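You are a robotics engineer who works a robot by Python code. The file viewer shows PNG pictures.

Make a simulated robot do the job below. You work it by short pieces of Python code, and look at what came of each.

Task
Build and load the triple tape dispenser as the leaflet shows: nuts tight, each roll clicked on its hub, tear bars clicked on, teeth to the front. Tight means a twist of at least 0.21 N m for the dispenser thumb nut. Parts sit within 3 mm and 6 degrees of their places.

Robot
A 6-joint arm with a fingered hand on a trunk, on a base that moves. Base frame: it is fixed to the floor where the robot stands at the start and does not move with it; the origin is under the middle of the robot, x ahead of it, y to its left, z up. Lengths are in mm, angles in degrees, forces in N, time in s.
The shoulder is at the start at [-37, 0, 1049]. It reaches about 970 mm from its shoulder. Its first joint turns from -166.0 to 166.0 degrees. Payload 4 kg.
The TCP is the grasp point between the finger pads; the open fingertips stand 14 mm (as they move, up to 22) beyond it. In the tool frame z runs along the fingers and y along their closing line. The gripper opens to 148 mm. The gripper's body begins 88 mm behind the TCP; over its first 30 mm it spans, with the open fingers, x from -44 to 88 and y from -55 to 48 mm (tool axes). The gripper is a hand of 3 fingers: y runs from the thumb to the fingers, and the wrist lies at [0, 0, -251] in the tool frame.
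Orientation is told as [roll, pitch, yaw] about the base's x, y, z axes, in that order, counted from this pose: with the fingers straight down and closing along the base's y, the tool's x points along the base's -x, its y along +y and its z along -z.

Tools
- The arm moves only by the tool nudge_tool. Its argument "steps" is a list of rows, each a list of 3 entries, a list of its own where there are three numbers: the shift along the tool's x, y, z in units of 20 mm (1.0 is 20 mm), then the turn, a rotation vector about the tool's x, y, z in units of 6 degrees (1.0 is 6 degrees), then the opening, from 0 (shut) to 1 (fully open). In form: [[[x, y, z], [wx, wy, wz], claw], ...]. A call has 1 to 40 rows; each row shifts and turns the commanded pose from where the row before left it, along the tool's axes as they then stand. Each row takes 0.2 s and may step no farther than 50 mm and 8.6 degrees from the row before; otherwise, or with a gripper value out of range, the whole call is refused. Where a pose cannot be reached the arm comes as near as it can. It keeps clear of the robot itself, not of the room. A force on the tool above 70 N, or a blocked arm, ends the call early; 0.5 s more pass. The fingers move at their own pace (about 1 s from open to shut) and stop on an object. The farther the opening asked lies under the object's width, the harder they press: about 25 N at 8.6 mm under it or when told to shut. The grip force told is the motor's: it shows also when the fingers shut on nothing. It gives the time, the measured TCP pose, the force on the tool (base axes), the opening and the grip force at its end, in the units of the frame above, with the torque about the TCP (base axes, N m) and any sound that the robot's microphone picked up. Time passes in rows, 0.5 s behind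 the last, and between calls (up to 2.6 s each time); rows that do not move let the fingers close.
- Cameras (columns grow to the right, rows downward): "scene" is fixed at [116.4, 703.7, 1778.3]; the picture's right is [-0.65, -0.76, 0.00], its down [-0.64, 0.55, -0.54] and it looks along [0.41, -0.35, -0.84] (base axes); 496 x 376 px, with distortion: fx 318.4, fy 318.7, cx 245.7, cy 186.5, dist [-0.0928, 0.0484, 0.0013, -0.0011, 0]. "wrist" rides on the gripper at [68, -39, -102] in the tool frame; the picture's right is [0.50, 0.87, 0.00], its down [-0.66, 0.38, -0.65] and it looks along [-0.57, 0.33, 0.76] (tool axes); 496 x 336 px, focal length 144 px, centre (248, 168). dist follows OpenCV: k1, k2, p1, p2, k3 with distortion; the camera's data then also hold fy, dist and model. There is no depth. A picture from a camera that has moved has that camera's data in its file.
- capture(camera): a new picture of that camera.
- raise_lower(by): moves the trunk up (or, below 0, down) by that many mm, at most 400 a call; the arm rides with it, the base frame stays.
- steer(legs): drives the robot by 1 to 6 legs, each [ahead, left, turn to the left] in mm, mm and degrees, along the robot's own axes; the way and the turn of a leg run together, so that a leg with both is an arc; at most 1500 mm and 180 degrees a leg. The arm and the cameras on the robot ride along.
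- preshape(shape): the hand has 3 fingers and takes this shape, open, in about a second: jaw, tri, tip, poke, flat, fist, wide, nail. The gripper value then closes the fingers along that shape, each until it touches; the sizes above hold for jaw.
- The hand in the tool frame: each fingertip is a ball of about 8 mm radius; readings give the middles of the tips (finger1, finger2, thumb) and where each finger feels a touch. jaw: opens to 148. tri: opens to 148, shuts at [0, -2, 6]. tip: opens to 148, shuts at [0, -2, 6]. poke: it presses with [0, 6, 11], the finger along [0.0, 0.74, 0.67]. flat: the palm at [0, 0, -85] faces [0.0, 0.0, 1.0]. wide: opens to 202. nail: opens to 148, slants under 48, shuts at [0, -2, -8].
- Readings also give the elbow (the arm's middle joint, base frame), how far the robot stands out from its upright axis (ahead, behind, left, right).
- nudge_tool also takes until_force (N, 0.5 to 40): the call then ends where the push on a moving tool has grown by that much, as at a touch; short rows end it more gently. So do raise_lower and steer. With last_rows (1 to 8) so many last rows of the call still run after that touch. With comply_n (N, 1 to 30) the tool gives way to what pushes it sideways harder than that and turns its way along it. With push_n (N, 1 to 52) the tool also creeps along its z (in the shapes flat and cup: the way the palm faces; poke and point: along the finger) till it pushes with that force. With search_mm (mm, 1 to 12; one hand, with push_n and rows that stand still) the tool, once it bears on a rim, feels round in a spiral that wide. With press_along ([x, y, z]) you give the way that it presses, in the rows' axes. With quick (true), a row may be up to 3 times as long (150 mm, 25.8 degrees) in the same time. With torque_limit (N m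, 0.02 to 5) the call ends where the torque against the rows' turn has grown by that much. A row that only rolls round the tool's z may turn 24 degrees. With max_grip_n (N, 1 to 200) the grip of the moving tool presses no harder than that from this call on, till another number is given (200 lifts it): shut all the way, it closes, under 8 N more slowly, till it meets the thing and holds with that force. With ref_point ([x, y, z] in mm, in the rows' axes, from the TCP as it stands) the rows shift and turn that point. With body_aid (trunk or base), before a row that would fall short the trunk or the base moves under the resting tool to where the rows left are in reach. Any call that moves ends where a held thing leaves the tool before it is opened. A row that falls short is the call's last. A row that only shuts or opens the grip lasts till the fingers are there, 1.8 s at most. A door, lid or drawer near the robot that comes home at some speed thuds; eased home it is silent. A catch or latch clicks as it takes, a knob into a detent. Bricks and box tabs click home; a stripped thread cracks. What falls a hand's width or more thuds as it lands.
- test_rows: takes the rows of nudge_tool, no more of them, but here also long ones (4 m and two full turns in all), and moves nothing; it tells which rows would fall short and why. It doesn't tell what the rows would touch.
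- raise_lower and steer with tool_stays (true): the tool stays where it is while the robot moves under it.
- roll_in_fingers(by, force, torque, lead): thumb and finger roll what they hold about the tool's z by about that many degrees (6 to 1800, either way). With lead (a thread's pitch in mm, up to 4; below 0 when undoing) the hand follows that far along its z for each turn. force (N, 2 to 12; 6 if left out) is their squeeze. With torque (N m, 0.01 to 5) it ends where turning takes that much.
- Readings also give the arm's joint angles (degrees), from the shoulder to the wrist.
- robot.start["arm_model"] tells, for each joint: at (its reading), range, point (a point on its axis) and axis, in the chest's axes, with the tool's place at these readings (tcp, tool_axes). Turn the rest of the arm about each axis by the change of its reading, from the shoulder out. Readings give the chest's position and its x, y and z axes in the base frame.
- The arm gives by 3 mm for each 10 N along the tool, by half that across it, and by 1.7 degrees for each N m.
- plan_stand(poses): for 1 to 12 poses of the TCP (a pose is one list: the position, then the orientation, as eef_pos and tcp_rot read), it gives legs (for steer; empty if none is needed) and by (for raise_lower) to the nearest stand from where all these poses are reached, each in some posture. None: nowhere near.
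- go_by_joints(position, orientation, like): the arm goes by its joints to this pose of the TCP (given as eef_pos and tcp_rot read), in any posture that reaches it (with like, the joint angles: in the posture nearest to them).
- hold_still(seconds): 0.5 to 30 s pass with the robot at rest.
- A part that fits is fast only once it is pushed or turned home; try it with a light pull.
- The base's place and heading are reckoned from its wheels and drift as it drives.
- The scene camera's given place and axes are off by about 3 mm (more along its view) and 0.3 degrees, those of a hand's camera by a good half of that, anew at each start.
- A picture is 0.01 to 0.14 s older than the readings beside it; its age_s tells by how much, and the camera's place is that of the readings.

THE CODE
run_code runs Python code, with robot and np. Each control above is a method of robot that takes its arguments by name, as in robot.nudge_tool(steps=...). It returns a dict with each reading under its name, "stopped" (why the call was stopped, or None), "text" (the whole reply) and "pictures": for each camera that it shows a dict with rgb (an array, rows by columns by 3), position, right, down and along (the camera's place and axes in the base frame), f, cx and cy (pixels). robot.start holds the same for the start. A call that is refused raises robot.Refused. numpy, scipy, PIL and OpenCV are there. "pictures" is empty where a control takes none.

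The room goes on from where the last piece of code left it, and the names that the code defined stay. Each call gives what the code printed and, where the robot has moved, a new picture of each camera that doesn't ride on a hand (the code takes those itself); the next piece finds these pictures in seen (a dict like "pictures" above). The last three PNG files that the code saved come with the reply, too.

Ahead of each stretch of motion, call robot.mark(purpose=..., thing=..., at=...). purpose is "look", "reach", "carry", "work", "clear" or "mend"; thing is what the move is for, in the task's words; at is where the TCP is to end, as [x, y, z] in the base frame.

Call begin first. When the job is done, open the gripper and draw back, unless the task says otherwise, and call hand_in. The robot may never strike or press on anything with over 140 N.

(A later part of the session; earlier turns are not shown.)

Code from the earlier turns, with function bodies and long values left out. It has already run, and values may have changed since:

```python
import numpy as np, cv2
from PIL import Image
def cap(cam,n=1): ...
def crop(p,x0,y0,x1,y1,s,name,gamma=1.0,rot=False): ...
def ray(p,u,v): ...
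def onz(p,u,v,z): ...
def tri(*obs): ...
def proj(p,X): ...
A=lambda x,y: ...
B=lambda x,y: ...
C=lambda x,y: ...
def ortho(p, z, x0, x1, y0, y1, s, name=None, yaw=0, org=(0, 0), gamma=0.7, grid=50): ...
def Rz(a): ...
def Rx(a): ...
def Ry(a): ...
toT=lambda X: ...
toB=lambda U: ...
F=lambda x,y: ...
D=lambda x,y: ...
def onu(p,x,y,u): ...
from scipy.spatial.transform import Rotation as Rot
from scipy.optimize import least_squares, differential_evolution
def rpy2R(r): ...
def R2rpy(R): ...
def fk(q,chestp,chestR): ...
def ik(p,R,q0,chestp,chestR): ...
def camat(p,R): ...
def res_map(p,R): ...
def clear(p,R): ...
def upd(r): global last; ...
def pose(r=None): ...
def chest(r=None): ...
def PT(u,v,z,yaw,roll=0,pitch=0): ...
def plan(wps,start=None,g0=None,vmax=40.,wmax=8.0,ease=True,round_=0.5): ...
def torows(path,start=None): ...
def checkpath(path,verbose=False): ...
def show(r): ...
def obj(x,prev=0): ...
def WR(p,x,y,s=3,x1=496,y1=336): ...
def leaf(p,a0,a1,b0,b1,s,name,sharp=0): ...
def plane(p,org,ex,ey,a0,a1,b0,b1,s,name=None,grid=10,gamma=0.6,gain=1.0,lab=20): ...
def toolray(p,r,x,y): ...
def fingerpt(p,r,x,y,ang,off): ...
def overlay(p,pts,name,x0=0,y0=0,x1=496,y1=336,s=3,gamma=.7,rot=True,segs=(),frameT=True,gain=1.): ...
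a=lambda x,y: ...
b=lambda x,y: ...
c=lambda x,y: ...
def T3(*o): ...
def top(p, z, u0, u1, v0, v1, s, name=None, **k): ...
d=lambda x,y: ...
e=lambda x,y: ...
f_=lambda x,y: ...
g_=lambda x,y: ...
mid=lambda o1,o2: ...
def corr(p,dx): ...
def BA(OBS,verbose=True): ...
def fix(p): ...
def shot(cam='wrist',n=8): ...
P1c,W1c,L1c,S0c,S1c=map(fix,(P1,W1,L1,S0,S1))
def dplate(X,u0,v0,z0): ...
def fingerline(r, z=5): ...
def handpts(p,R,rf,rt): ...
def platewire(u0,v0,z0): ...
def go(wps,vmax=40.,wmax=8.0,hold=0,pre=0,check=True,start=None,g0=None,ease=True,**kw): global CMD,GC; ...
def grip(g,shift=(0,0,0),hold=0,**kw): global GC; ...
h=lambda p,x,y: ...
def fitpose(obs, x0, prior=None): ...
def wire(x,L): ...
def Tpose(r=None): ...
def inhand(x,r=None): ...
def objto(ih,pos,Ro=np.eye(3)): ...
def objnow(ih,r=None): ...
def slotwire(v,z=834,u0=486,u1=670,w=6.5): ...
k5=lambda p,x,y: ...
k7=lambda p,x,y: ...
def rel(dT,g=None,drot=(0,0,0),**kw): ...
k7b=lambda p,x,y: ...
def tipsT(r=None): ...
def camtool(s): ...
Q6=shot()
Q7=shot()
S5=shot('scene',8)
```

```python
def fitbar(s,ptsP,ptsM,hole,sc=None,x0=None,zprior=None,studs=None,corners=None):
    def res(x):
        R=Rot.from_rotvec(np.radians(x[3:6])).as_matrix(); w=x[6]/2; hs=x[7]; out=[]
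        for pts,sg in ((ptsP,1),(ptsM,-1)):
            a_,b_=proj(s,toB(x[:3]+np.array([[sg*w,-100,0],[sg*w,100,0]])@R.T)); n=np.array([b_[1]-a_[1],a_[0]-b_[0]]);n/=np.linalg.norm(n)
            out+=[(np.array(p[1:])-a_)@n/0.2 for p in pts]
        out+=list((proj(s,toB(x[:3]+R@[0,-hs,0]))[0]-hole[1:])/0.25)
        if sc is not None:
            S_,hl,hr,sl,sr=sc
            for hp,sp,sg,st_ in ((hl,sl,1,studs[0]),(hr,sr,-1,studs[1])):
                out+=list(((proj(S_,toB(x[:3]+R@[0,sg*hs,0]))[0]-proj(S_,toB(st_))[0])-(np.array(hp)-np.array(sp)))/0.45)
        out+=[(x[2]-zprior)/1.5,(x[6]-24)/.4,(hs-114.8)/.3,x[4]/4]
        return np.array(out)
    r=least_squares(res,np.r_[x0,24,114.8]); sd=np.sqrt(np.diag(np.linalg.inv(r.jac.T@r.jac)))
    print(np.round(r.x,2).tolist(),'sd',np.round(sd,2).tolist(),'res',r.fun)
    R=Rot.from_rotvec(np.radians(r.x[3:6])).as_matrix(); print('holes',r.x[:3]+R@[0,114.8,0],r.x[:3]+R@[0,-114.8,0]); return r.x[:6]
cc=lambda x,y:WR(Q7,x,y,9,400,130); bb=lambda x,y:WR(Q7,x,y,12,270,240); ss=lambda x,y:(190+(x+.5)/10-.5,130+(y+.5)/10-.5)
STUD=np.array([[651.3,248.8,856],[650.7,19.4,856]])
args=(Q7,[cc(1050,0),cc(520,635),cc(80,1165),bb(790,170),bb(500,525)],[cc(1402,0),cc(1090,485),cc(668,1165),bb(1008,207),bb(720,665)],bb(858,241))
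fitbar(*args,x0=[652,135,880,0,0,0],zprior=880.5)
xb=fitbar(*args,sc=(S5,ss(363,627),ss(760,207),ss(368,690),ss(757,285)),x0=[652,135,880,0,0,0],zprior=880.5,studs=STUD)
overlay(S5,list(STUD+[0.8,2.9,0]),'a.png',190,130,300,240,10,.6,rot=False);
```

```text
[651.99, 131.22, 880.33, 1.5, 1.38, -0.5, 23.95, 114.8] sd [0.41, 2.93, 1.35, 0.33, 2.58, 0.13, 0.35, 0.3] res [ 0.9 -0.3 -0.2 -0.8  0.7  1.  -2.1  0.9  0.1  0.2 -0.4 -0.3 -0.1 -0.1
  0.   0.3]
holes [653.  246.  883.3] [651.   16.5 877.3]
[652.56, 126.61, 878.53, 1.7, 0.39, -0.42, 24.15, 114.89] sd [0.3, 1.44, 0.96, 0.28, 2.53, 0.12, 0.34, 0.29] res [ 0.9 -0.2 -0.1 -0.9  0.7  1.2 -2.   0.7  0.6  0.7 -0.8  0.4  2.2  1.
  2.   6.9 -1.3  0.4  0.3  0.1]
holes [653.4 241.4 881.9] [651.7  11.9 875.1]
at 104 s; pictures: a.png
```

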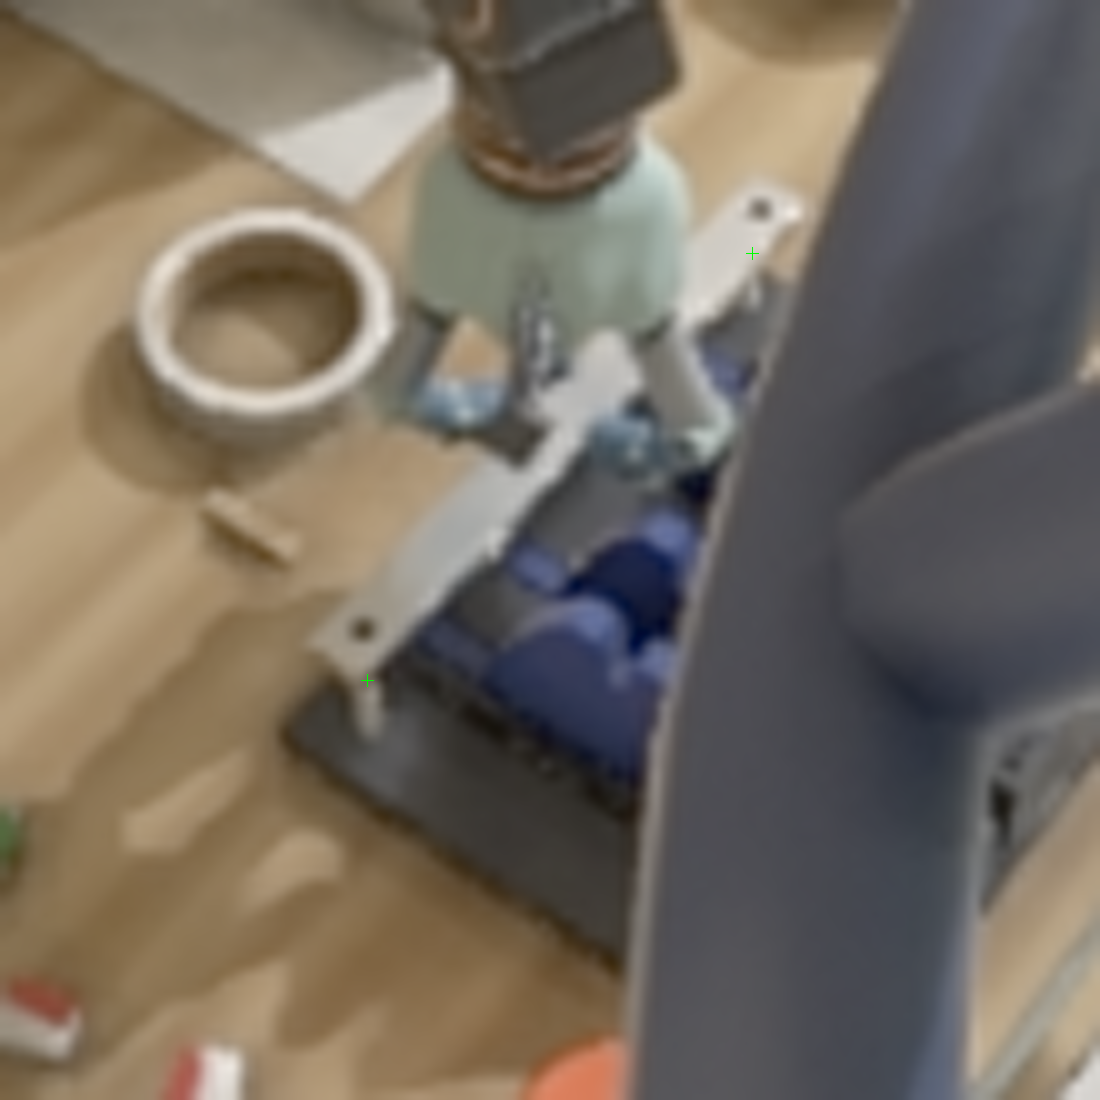

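```python
ST_old=STUD+[0.8,2.9,0]
a1=overlay(S1c,list(ST_old)+list(ST_old-[0,0,33]),None,215,140,275,212,14,.6,rot=False); a2=overlay(S0c,list(ST_old)+list(ST_old-[0,0,33]),None,215,140,275,212,14,.6,rot=False)
Image.fromarray(np.hstack([a1,a2])).save('a.png')
pl,pr=proj(S5,toB(ST_old))
xb=fitbar(*args,sc=(S5,ss(363,627),ss(760,207),pl,pr),x0=[652,135,880,0,0,0],zprior=880.5,studs=STUD)
for z in (878,881,884): print(z,toT(onz(S5,*ss(363,627),z))-[0.8,2.9,0],toT(onz(S5,*ss(760,207),z))-[0.8,2.9,0])
```

```text
[652.07, 130.55, 880.07, 1.53, 1.24, -0.48, 23.98, 114.81] sd [0.3, 1.43, 0.96, 0.28, 2.47, 0.12, 0.35, 0.29] res [ 0.9 -0.3 -0.2 -0.8  0.7  1.  -2.1  0.9  0.1  0.3 -0.4 -0.2  0.4  0.3
  0.   0.7 -0.3 -0.1  0.   0.3]
holes [653.1 245.3 883.1] [651.1  15.8 877. ]
878 [656.1 242.9 878. ] [651.5  15.3 878. ]
881 [654.8 244.3 881. ] [650.2  17.4 881. ]
884 [653.5 245.7 884. ] [649.   19.6 884. ]
at 104 s; pictures: a.png
```

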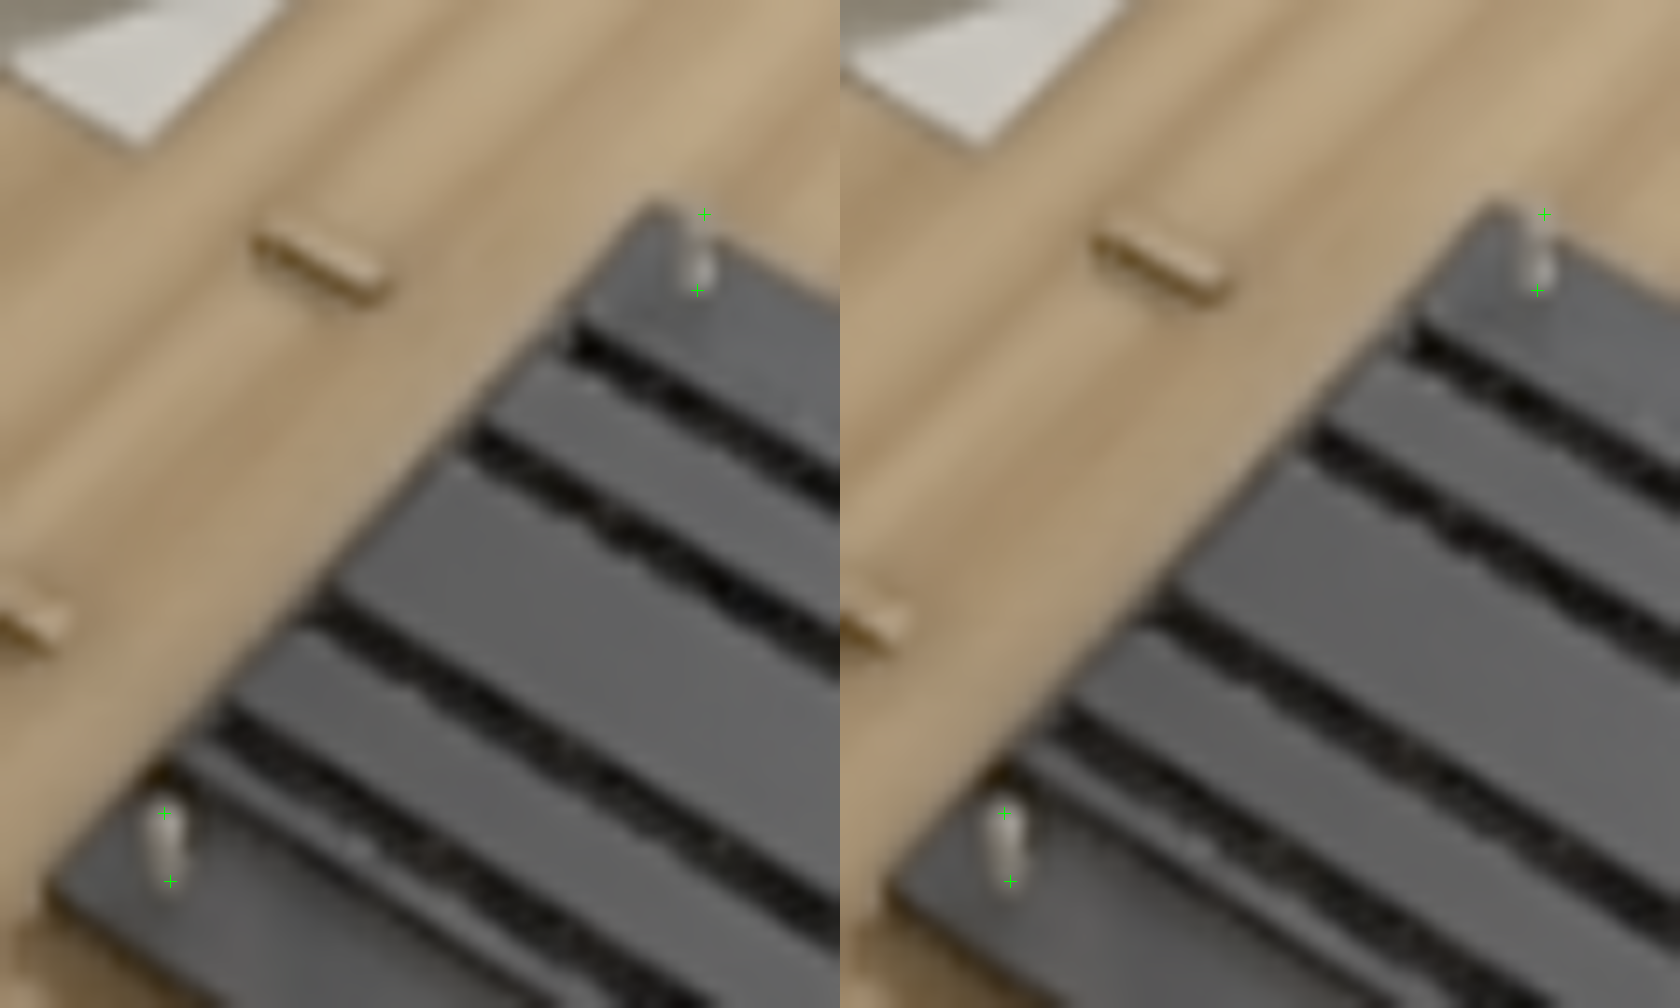

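```python
xb=fitbar(*args,sc=(S5,ss(363,627),ss(760,207),pl,pr),x0=[652,135,880,0,0,0],zprior=884.5,studs=STUD)
xb[1]=132.5; xb[2]=882.3; xb[4]=0.5
def inhand_s(x,s):
    # object pose x measured in picture s; express targets as displacements from the present reading
    return inhand(x)
IH=inhand(xb); Rb=Rz(-0.15)
go([objto(IH,[651.0,134.1,868],Rb),objto(IH,[651.0,134.1,858],Rb)],vmax=3.5,wmax=1,until_force=2)
Q8=shot(); crop(Q8,100,0,400,250,5,'a.png',.7,True); print(objnow(IH))
S6=shot('scene',8); crop(S6,205,135,285,215,12,'b.png',.6)
```

```text
[651.56, 132.45, 881.73, 1.77, 3.32, -0.37, 23.86, 114.75] sd [0.31, 1.43, 0.96, 0.28, 2.32, 0.13, 0.35, 0.29] res [ 0.8 -0.2  0.  -1.2  0.4  1.1 -2.1  0.6  0.5  0.5 -0.6  0.2 -0.   0.6
 -0.4  1.  -1.8 -0.4 -0.2  0.8]
holes [652.4 247.2 885.2] [650.7  17.7 878.2]
rows 8 ik err 0.0 qmin [ 13.4  38.5 106.6  -0.5  25.9 -18.9] qmax [ 14.2  40.9 107.3   2.4  29.7 -15.7]
t 105.5 T: [660.7 135.9 848.4] rpyT [  0.7  -1.5 -89.9] F [ 0.4  0.3 -1.8] M [0.04, -0.06, 0.02] w 25.3 ff 11.7 q [13.3, 41.1, 0.0, 106.8, -0.3, 26.0, -15.7]
    fingertips: [[9.0, 10.0, -10.9], [-12.7, 10.2, -11.0], [-0.5, -24.9, -8.2]]
    touch: [[7.2, 4.2, -3.7], [-11.0, 5.4, -4.0], [0.8, -19.9, -7.1]]
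    joints allow a turn about the tool's z of: [190.0, -150.0]
    stops so far: 1
[652.2 133.1 856.7   0.2  -0.   -0.3]
at 106 s; pictures: scene, a.png, b.png
```

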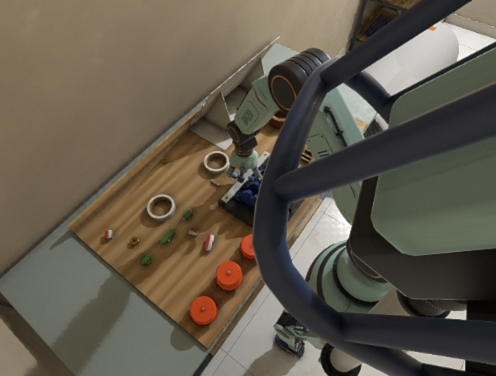

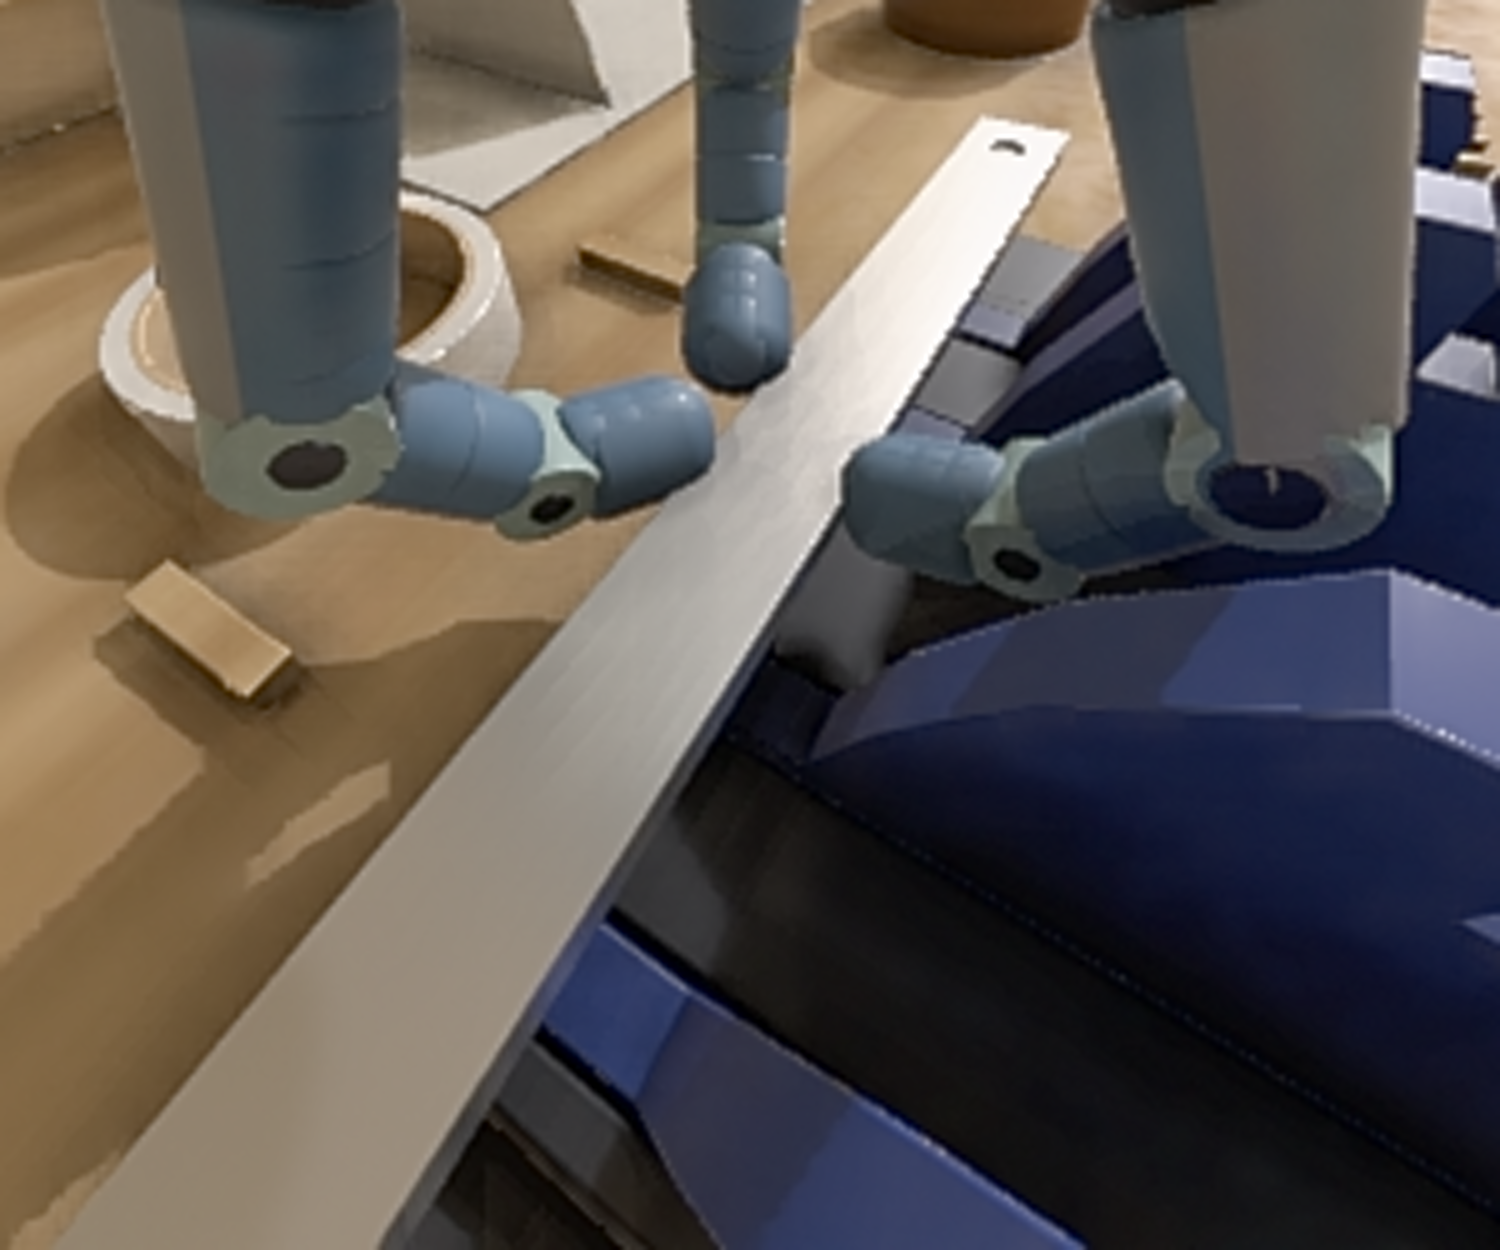

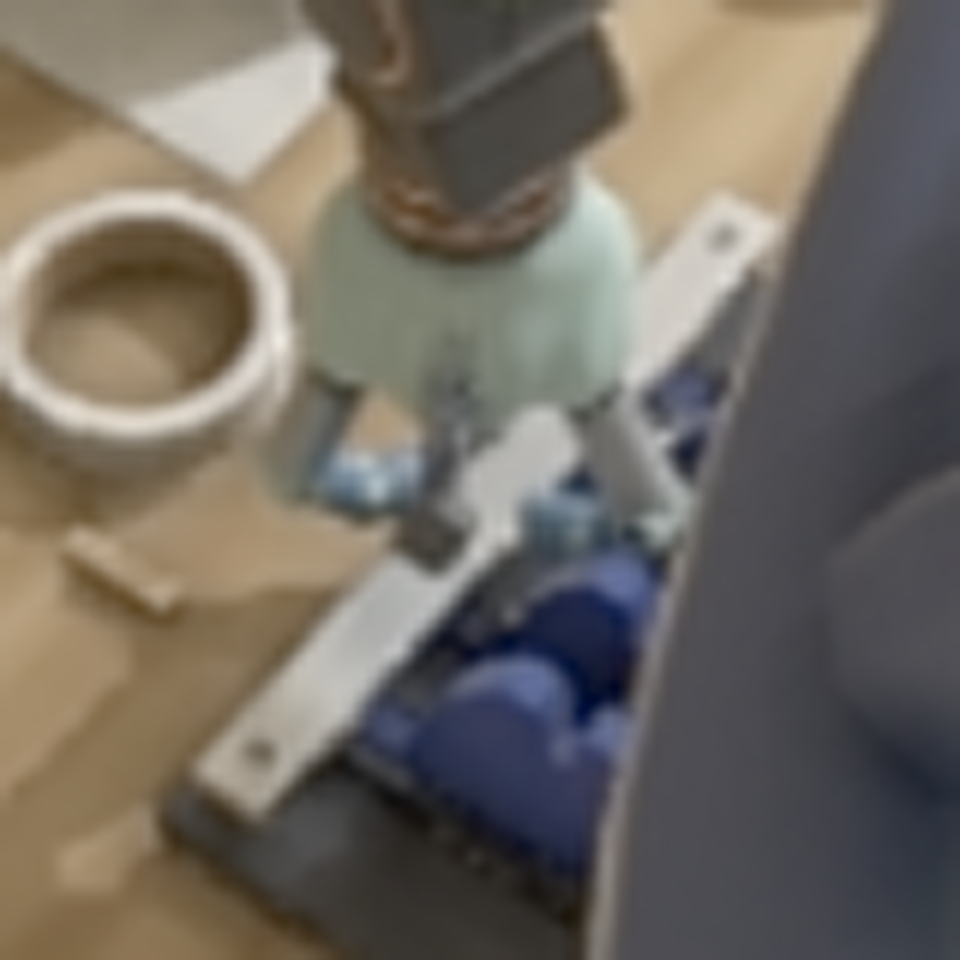

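```python
go([rel([0,0,-19])],vmax=4,until_force=3.5)
Q8=shot(); crop(Q8,100,0,400,250,5,'a.png',.7,True); print(objnow(IH))
S6=shot('scene',8); crop(S6,205,135,285,215,12,'b.png',.6)
```

```text
rows 6 ik err 0.0 qmin [ 13.5  41.5 106.1  -0.1  24.1 -16.1] qmax [ 13.5  43.7 106.6  -0.1  25.8 -16. ]
t 107.2 T: [660.5 137.4 834.9] rpyT [  0.5  -1.6 -89.8] F [ 0.8 -0.5 -0.5] M [-0.0, -0.01, 0.0] w 24.3 ff 11.7 q [13.2, 43.1, 0.0, 106.4, -0.4, 24.5, -15.5]
    fingertips: [[9.0, 10.0, -10.9], [-12.7, 9.7, -10.2], [-0.5, -24.9, -8.2]]
    touch: [[7.1, 4.1, -4.5], [-9.8, 4.7, -3.9], [-0.5, -20.3, -6.4]]
    joints allow a turn about the tool's z of: [190.0, -150.0]
    stops so far: 1
    stopped in row 6: the force on the tool changed by as much as was asked; the commanded pose now lies on the row's line, as far along as the tool got
[652.1 134.5 843.2   0.1   0.2  -0.2]
at 107 s; pictures: scene, a.png, b.png
```

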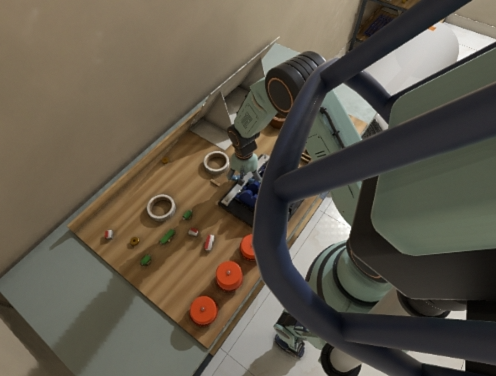

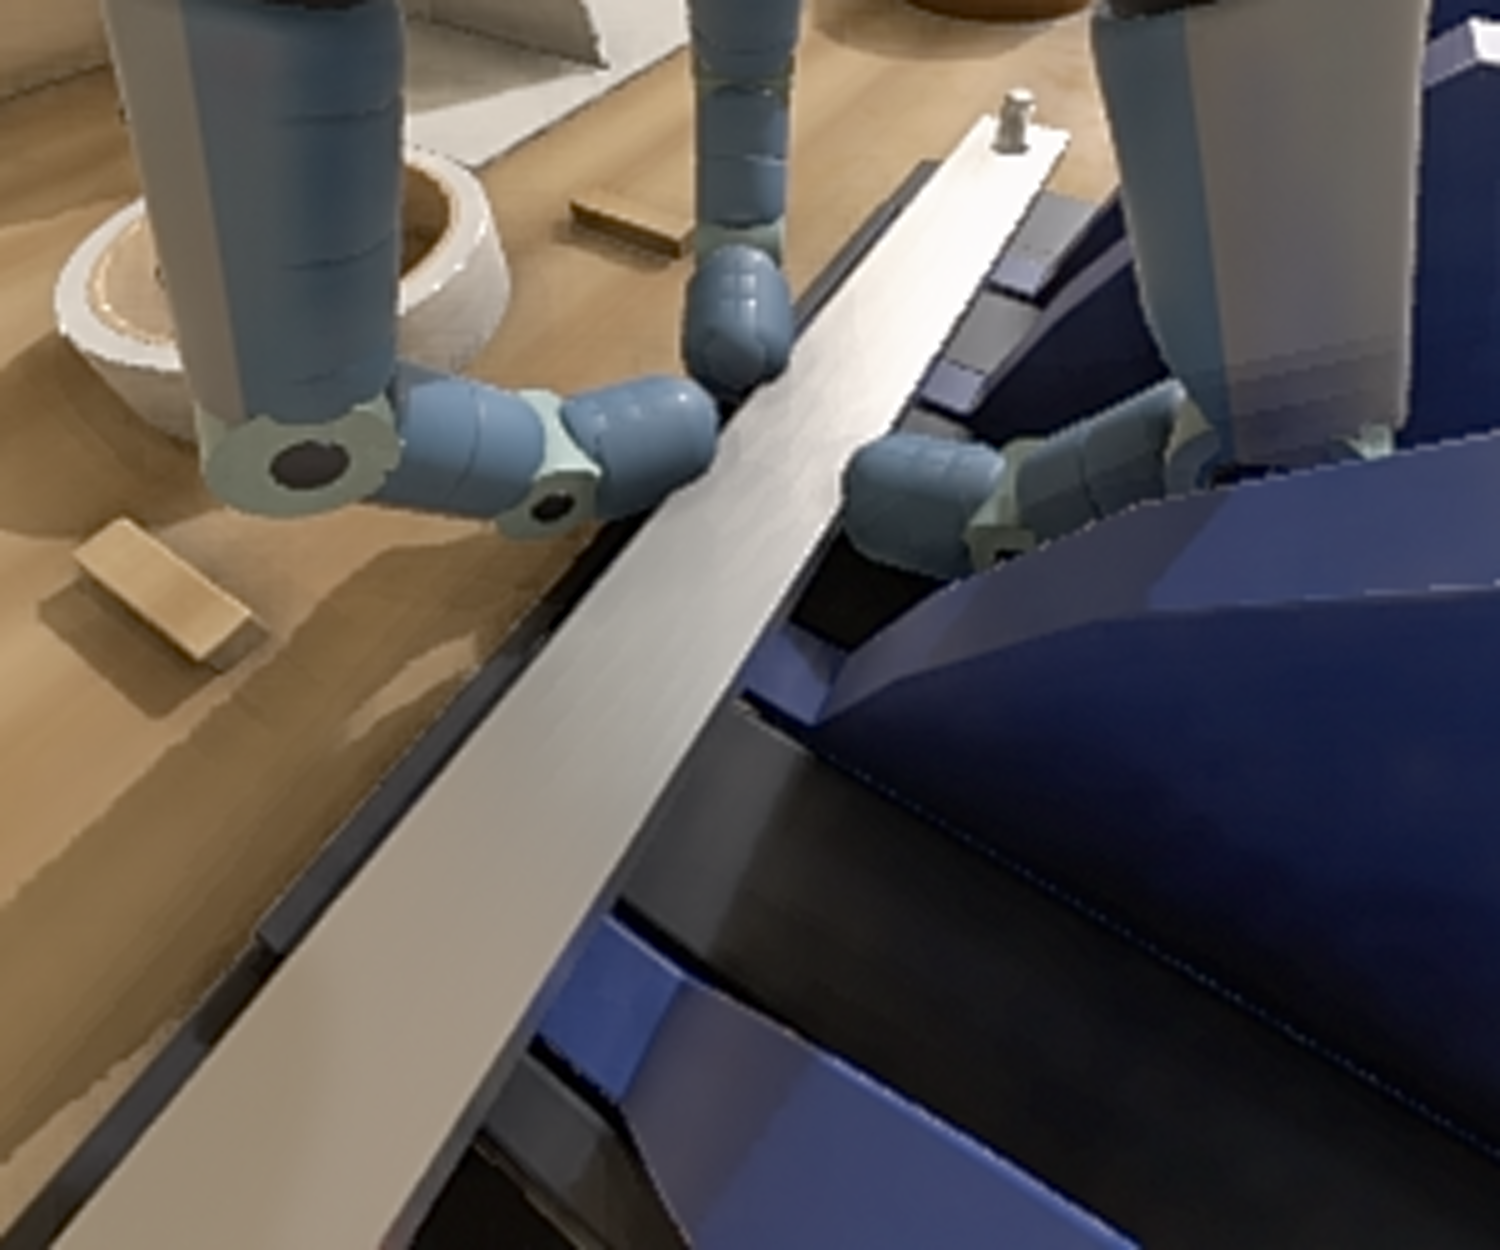

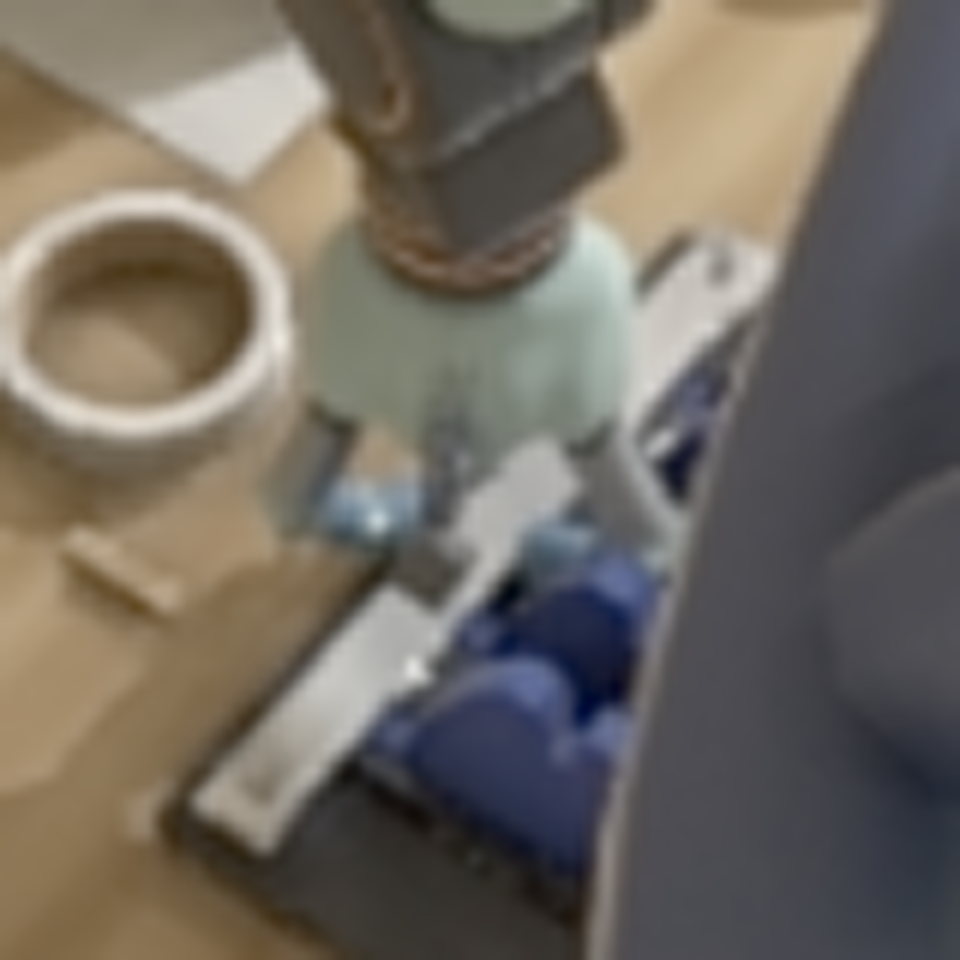

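```python
robot.mark(purpose='clear',thing='clamp bar',at=list(toB([680,140,880])))
r=grip(44/148,(0,0,0.5),hold=1)
if 'touch' not in r['text']:
    robot.mark(purpose='reach',thing='dispenser thumb nut',at=list(toB([808,539,810])))
    go([rel([2,0,30]),PT(715,150,905,-92),PT(770,360,905,-102)+(42/148,),PT(805,525,870,-110),PT(808,539,838,-110)],vmax=38)
    N1=shot(); crop(N1,0,0,496,336,3,'a.png',.7,True)
    top(N1,820,700,930,460,640,5,'b.png',gamma=.7); print(camtool(N1)[0])
```

```text
t 108.8 T: [660.2 137.1 835.4] rpyT [  0.5  -1.6 -89.9] F [-0.3  0.1  0. ] M [0.01, -0.04, 0.01] w 42.6 ff 0.1 q [13.2, 43.0, 0.0, 106.4, -0.4, 24.5, -15.6]
    mean force: [-0.03, -0.36, -0.29]
    fingertips: [[25.8, 15.1, -7.4], [-25.0, 15.0, -7.9], [0.0, -29.3, -7.4]]
    joints allow a turn about the tool's z of: [190.0, -150.0]
    stops so far: 1
rows 15 ik err 0.0 qmin [-25.3  38.4  54.5  -2.6  27.2 -15.5] qmax [ 13.3  65.1 106.7   1.5  56.2  44.1]
t 112.4 T: [806.6 538.9 837. ] rpyT [   0.1   -0.1 -109.8] F [ 0.2 -1.3  0.2] M [-0.06, 0.0, 0.01] w 42.6 ff 0.0 q [-25.4, 65.3, 0.0, 54.3, -2.8, 55.7, 44.1]
    fingertips: [[25.1, 14.4, -8.1], [-25.0, 15.0, -7.9], [-0.5, -28.9, -7.9]]
    joints allow a turn about the tool's z of: [120.0, -210.0]
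    stops so far: 1
[806.9 540.4 837.9]
at 112 s; pictures: scene, a.png, b.png
```

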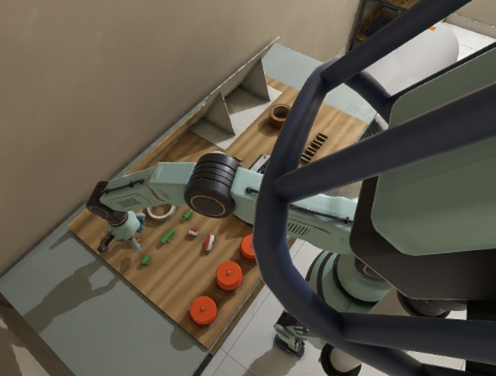

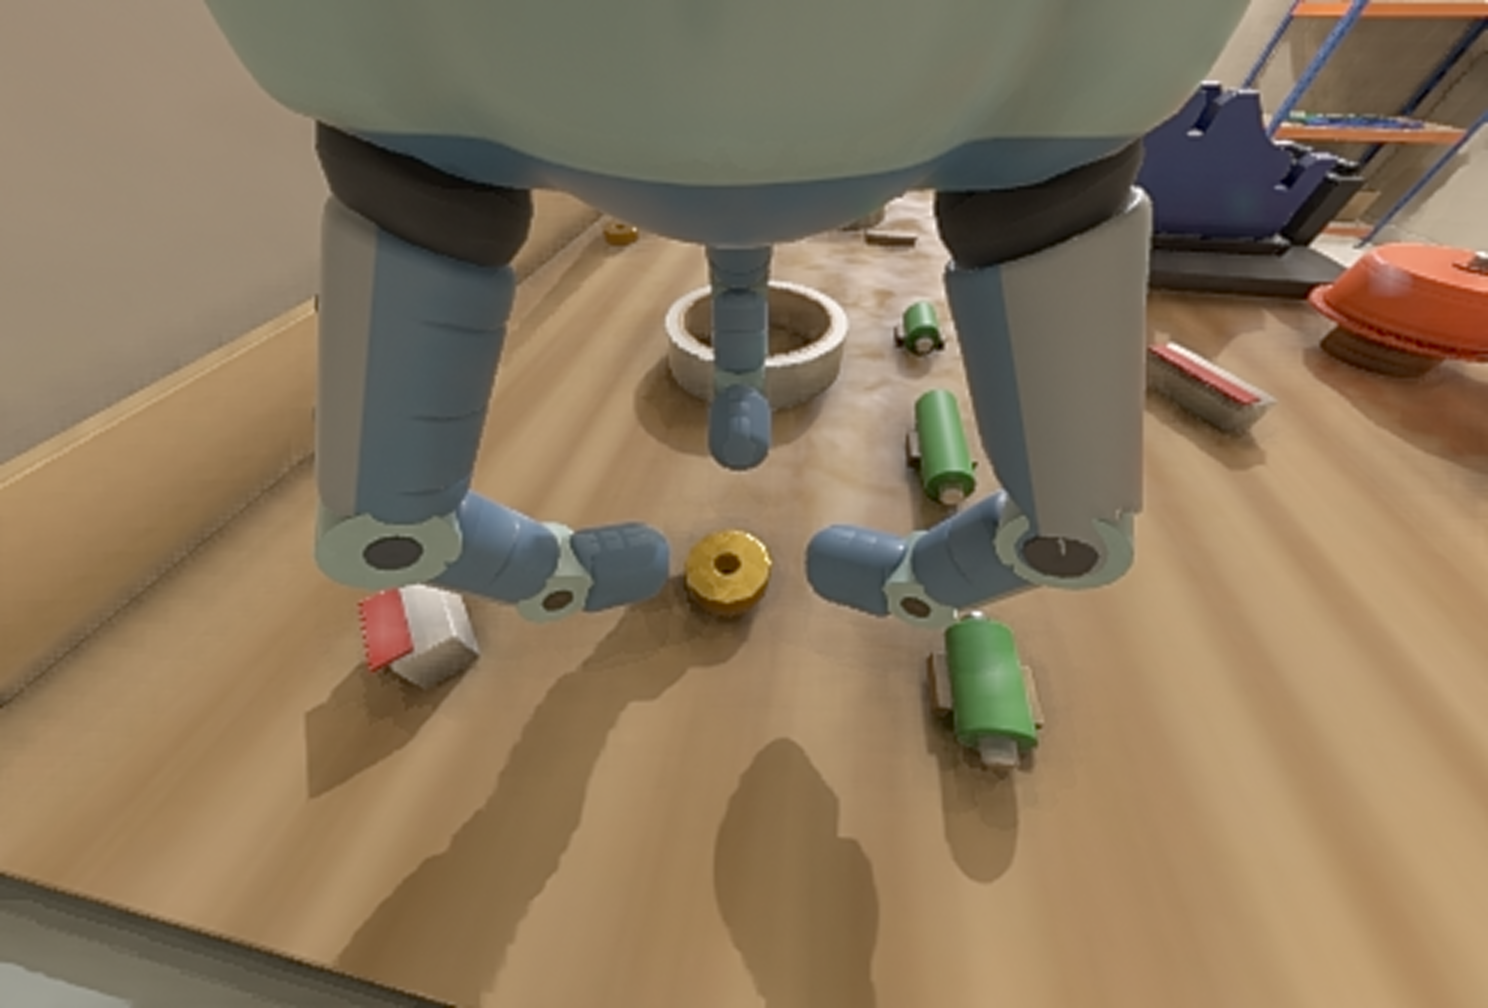

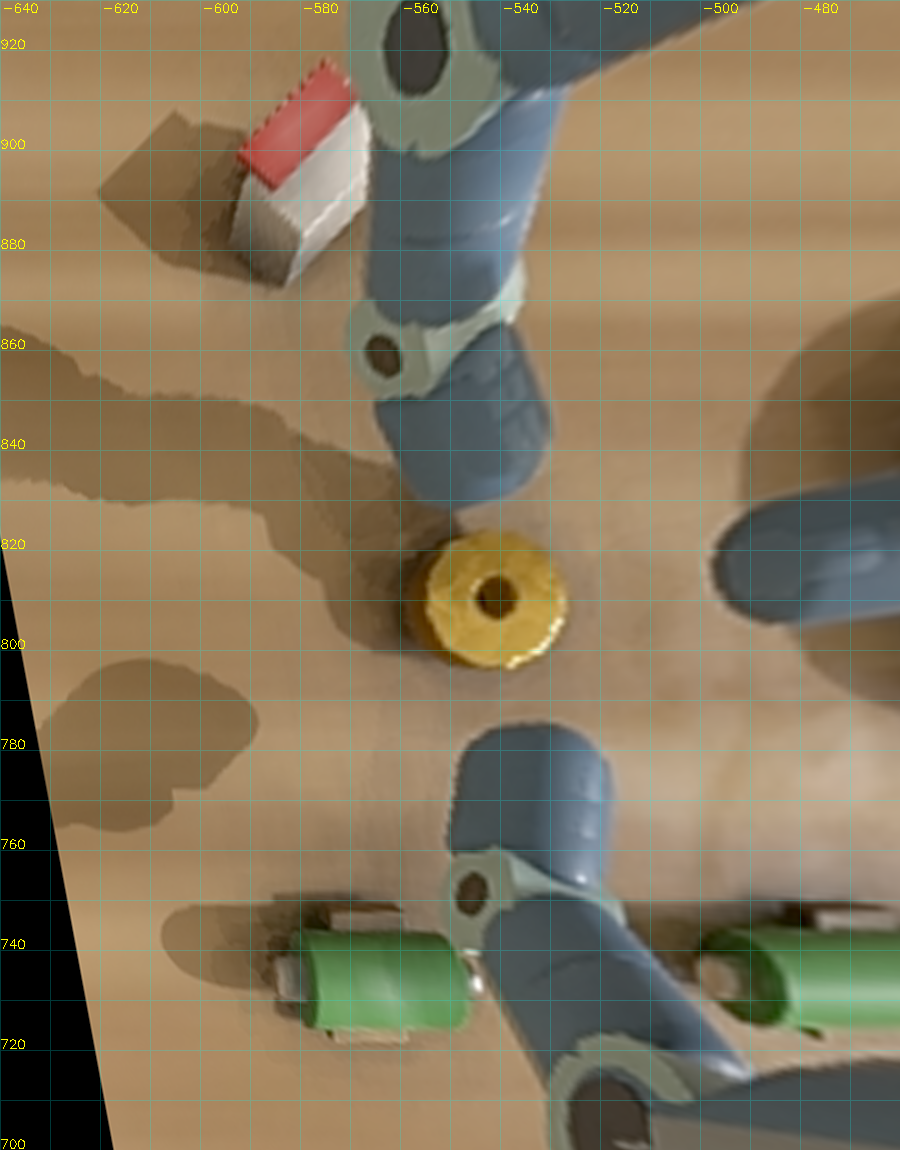

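```python
go([rel([3.3,0,-14]),rel([3.3,0,-34])],vmax=6,until_force=3)
r=grip(0,hold=4,push_n=2,max_grip_n=10)
N2=shot(); crop(N2,170,80,330,220,8,'a.png',.7,True)
```

```text
rows 7 ik err 0.0 qmin [-25.3  65.5  51.6  -2.9  54.4  43.9] qmax [-25.1  69.4  54.4  -2.8  55.5  44. ]
t 114.5 T: [809.4 540.1 809.1] rpyT [   0.    -0.2 -109.8] F [ 0.8 -0.2  0.4] M [0.01, 0.05, -0.01] w 42.1 ff 0.0 q [-25.2, 68.9, 0.0, 51.8, -2.7, 54.8, 44.0]
    fingertips: [[24.9, 12.9, -7.6], [-25.0, 15.0, -7.9], [-0.5, -28.9, -7.9]]
    touch: [-, -, [-0.6, -29.0, -0.2]]
    joints allow a turn about the tool's z of: [120.0, -210.0]
    stops so far: 1
    stopped in row 7: the force on the tool changed by as much as was asked; the commanded pose now lies on the row's line, as far along as the tool got
t 117.2 T: [808.9 540.1 807.8] rpyT [   0.1   -0.1 -109.8] F [1.  0.4 3. ] M [-0.03, 0.01, 0.01] w 23.9 ff 9.7 q [-25.2, 69.0, 0.0, 51.7, -2.8, 54.6, 44.0]
    mean force: [0.14, -0.04, 2.69]
    fingertips: [[17.0, 9.0, -9.2], [-15.8, 8.8, -9.4], [0.1, -19.4, -9.5]]
    touch: [[13.3, 4.5, -7.7], [-12.3, 6.3, -7.4], [0.3, -14.8, -8.7]]
    joints allow a turn about the tool's z of: [120.0, -210.0]
    stops so far: 1
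at 117 s; pictures: scene, a.png
```

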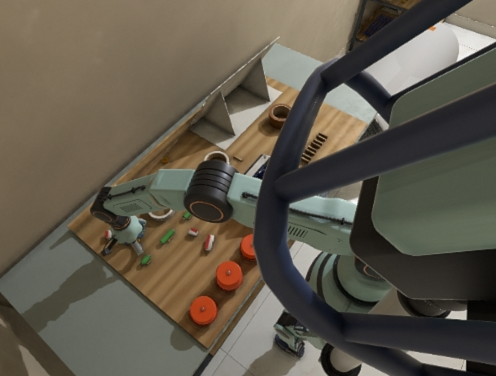

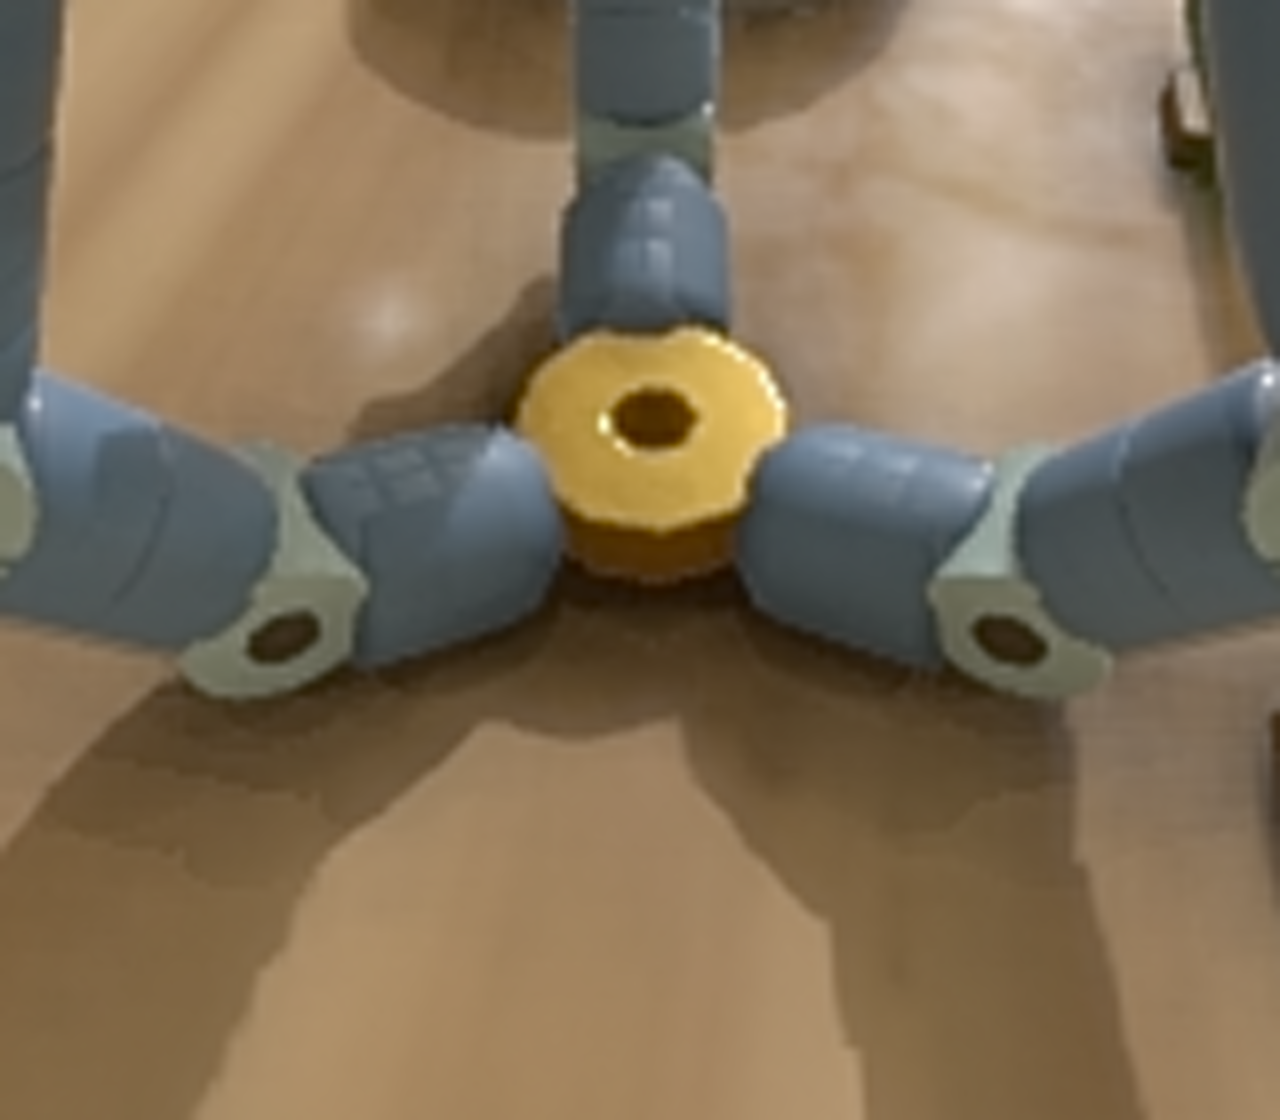

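```python
robot.mark(purpose='carry',thing='dispenser thumb nut',at=list(toB([651.3,248.8,852])))
go([rel([0,0,24]),PT(770,470,885,-110),PT(665,275,895,-110),PT(651.3,248.8,885,-110)],vmax=32)
N3=shot(); crop(N3,130,30,370,230,6,'a.png',.7,True)
top(N3,842,610,700,190,300,10,'b.png',gamma=.7,grid=5,lab=10); print(camtool(N3)[0])
```

```text
rows 13 ik err 0.0 qmin [-25.3  34.1  53.3  -2.8  28.1  16.1] qmax [  1.1  66.7 112.5   0.2  55.4  44.1]
t 120.2 T: [651.9 248.9 883.9] rpyT [   0.    -0.1 -109.8] F [-0.1  0.3 -0.9] M [-0.02, -0.01, 0.0] w 23.3 ff 10.0 q [1.1, 34.5, 0.0, 112.5, 0.3, 27.8, 15.9]
    fingertips: [[15.8, 9.3, -8.4], [-16.4, 8.4, -9.5], [0.1, -19.4, -9.5]]
    touch: [[12.0, 5.3, -9.5], [-12.5, 4.9, -9.7], [-0.4, -15.3, -8.7]]
    joints allow a turn about the tool's z of: [150.0, -190.0]
    stops so far: 1
[651.2 247.7 883.9]
at 120 s; pictures: scene, a.png, b.png
```

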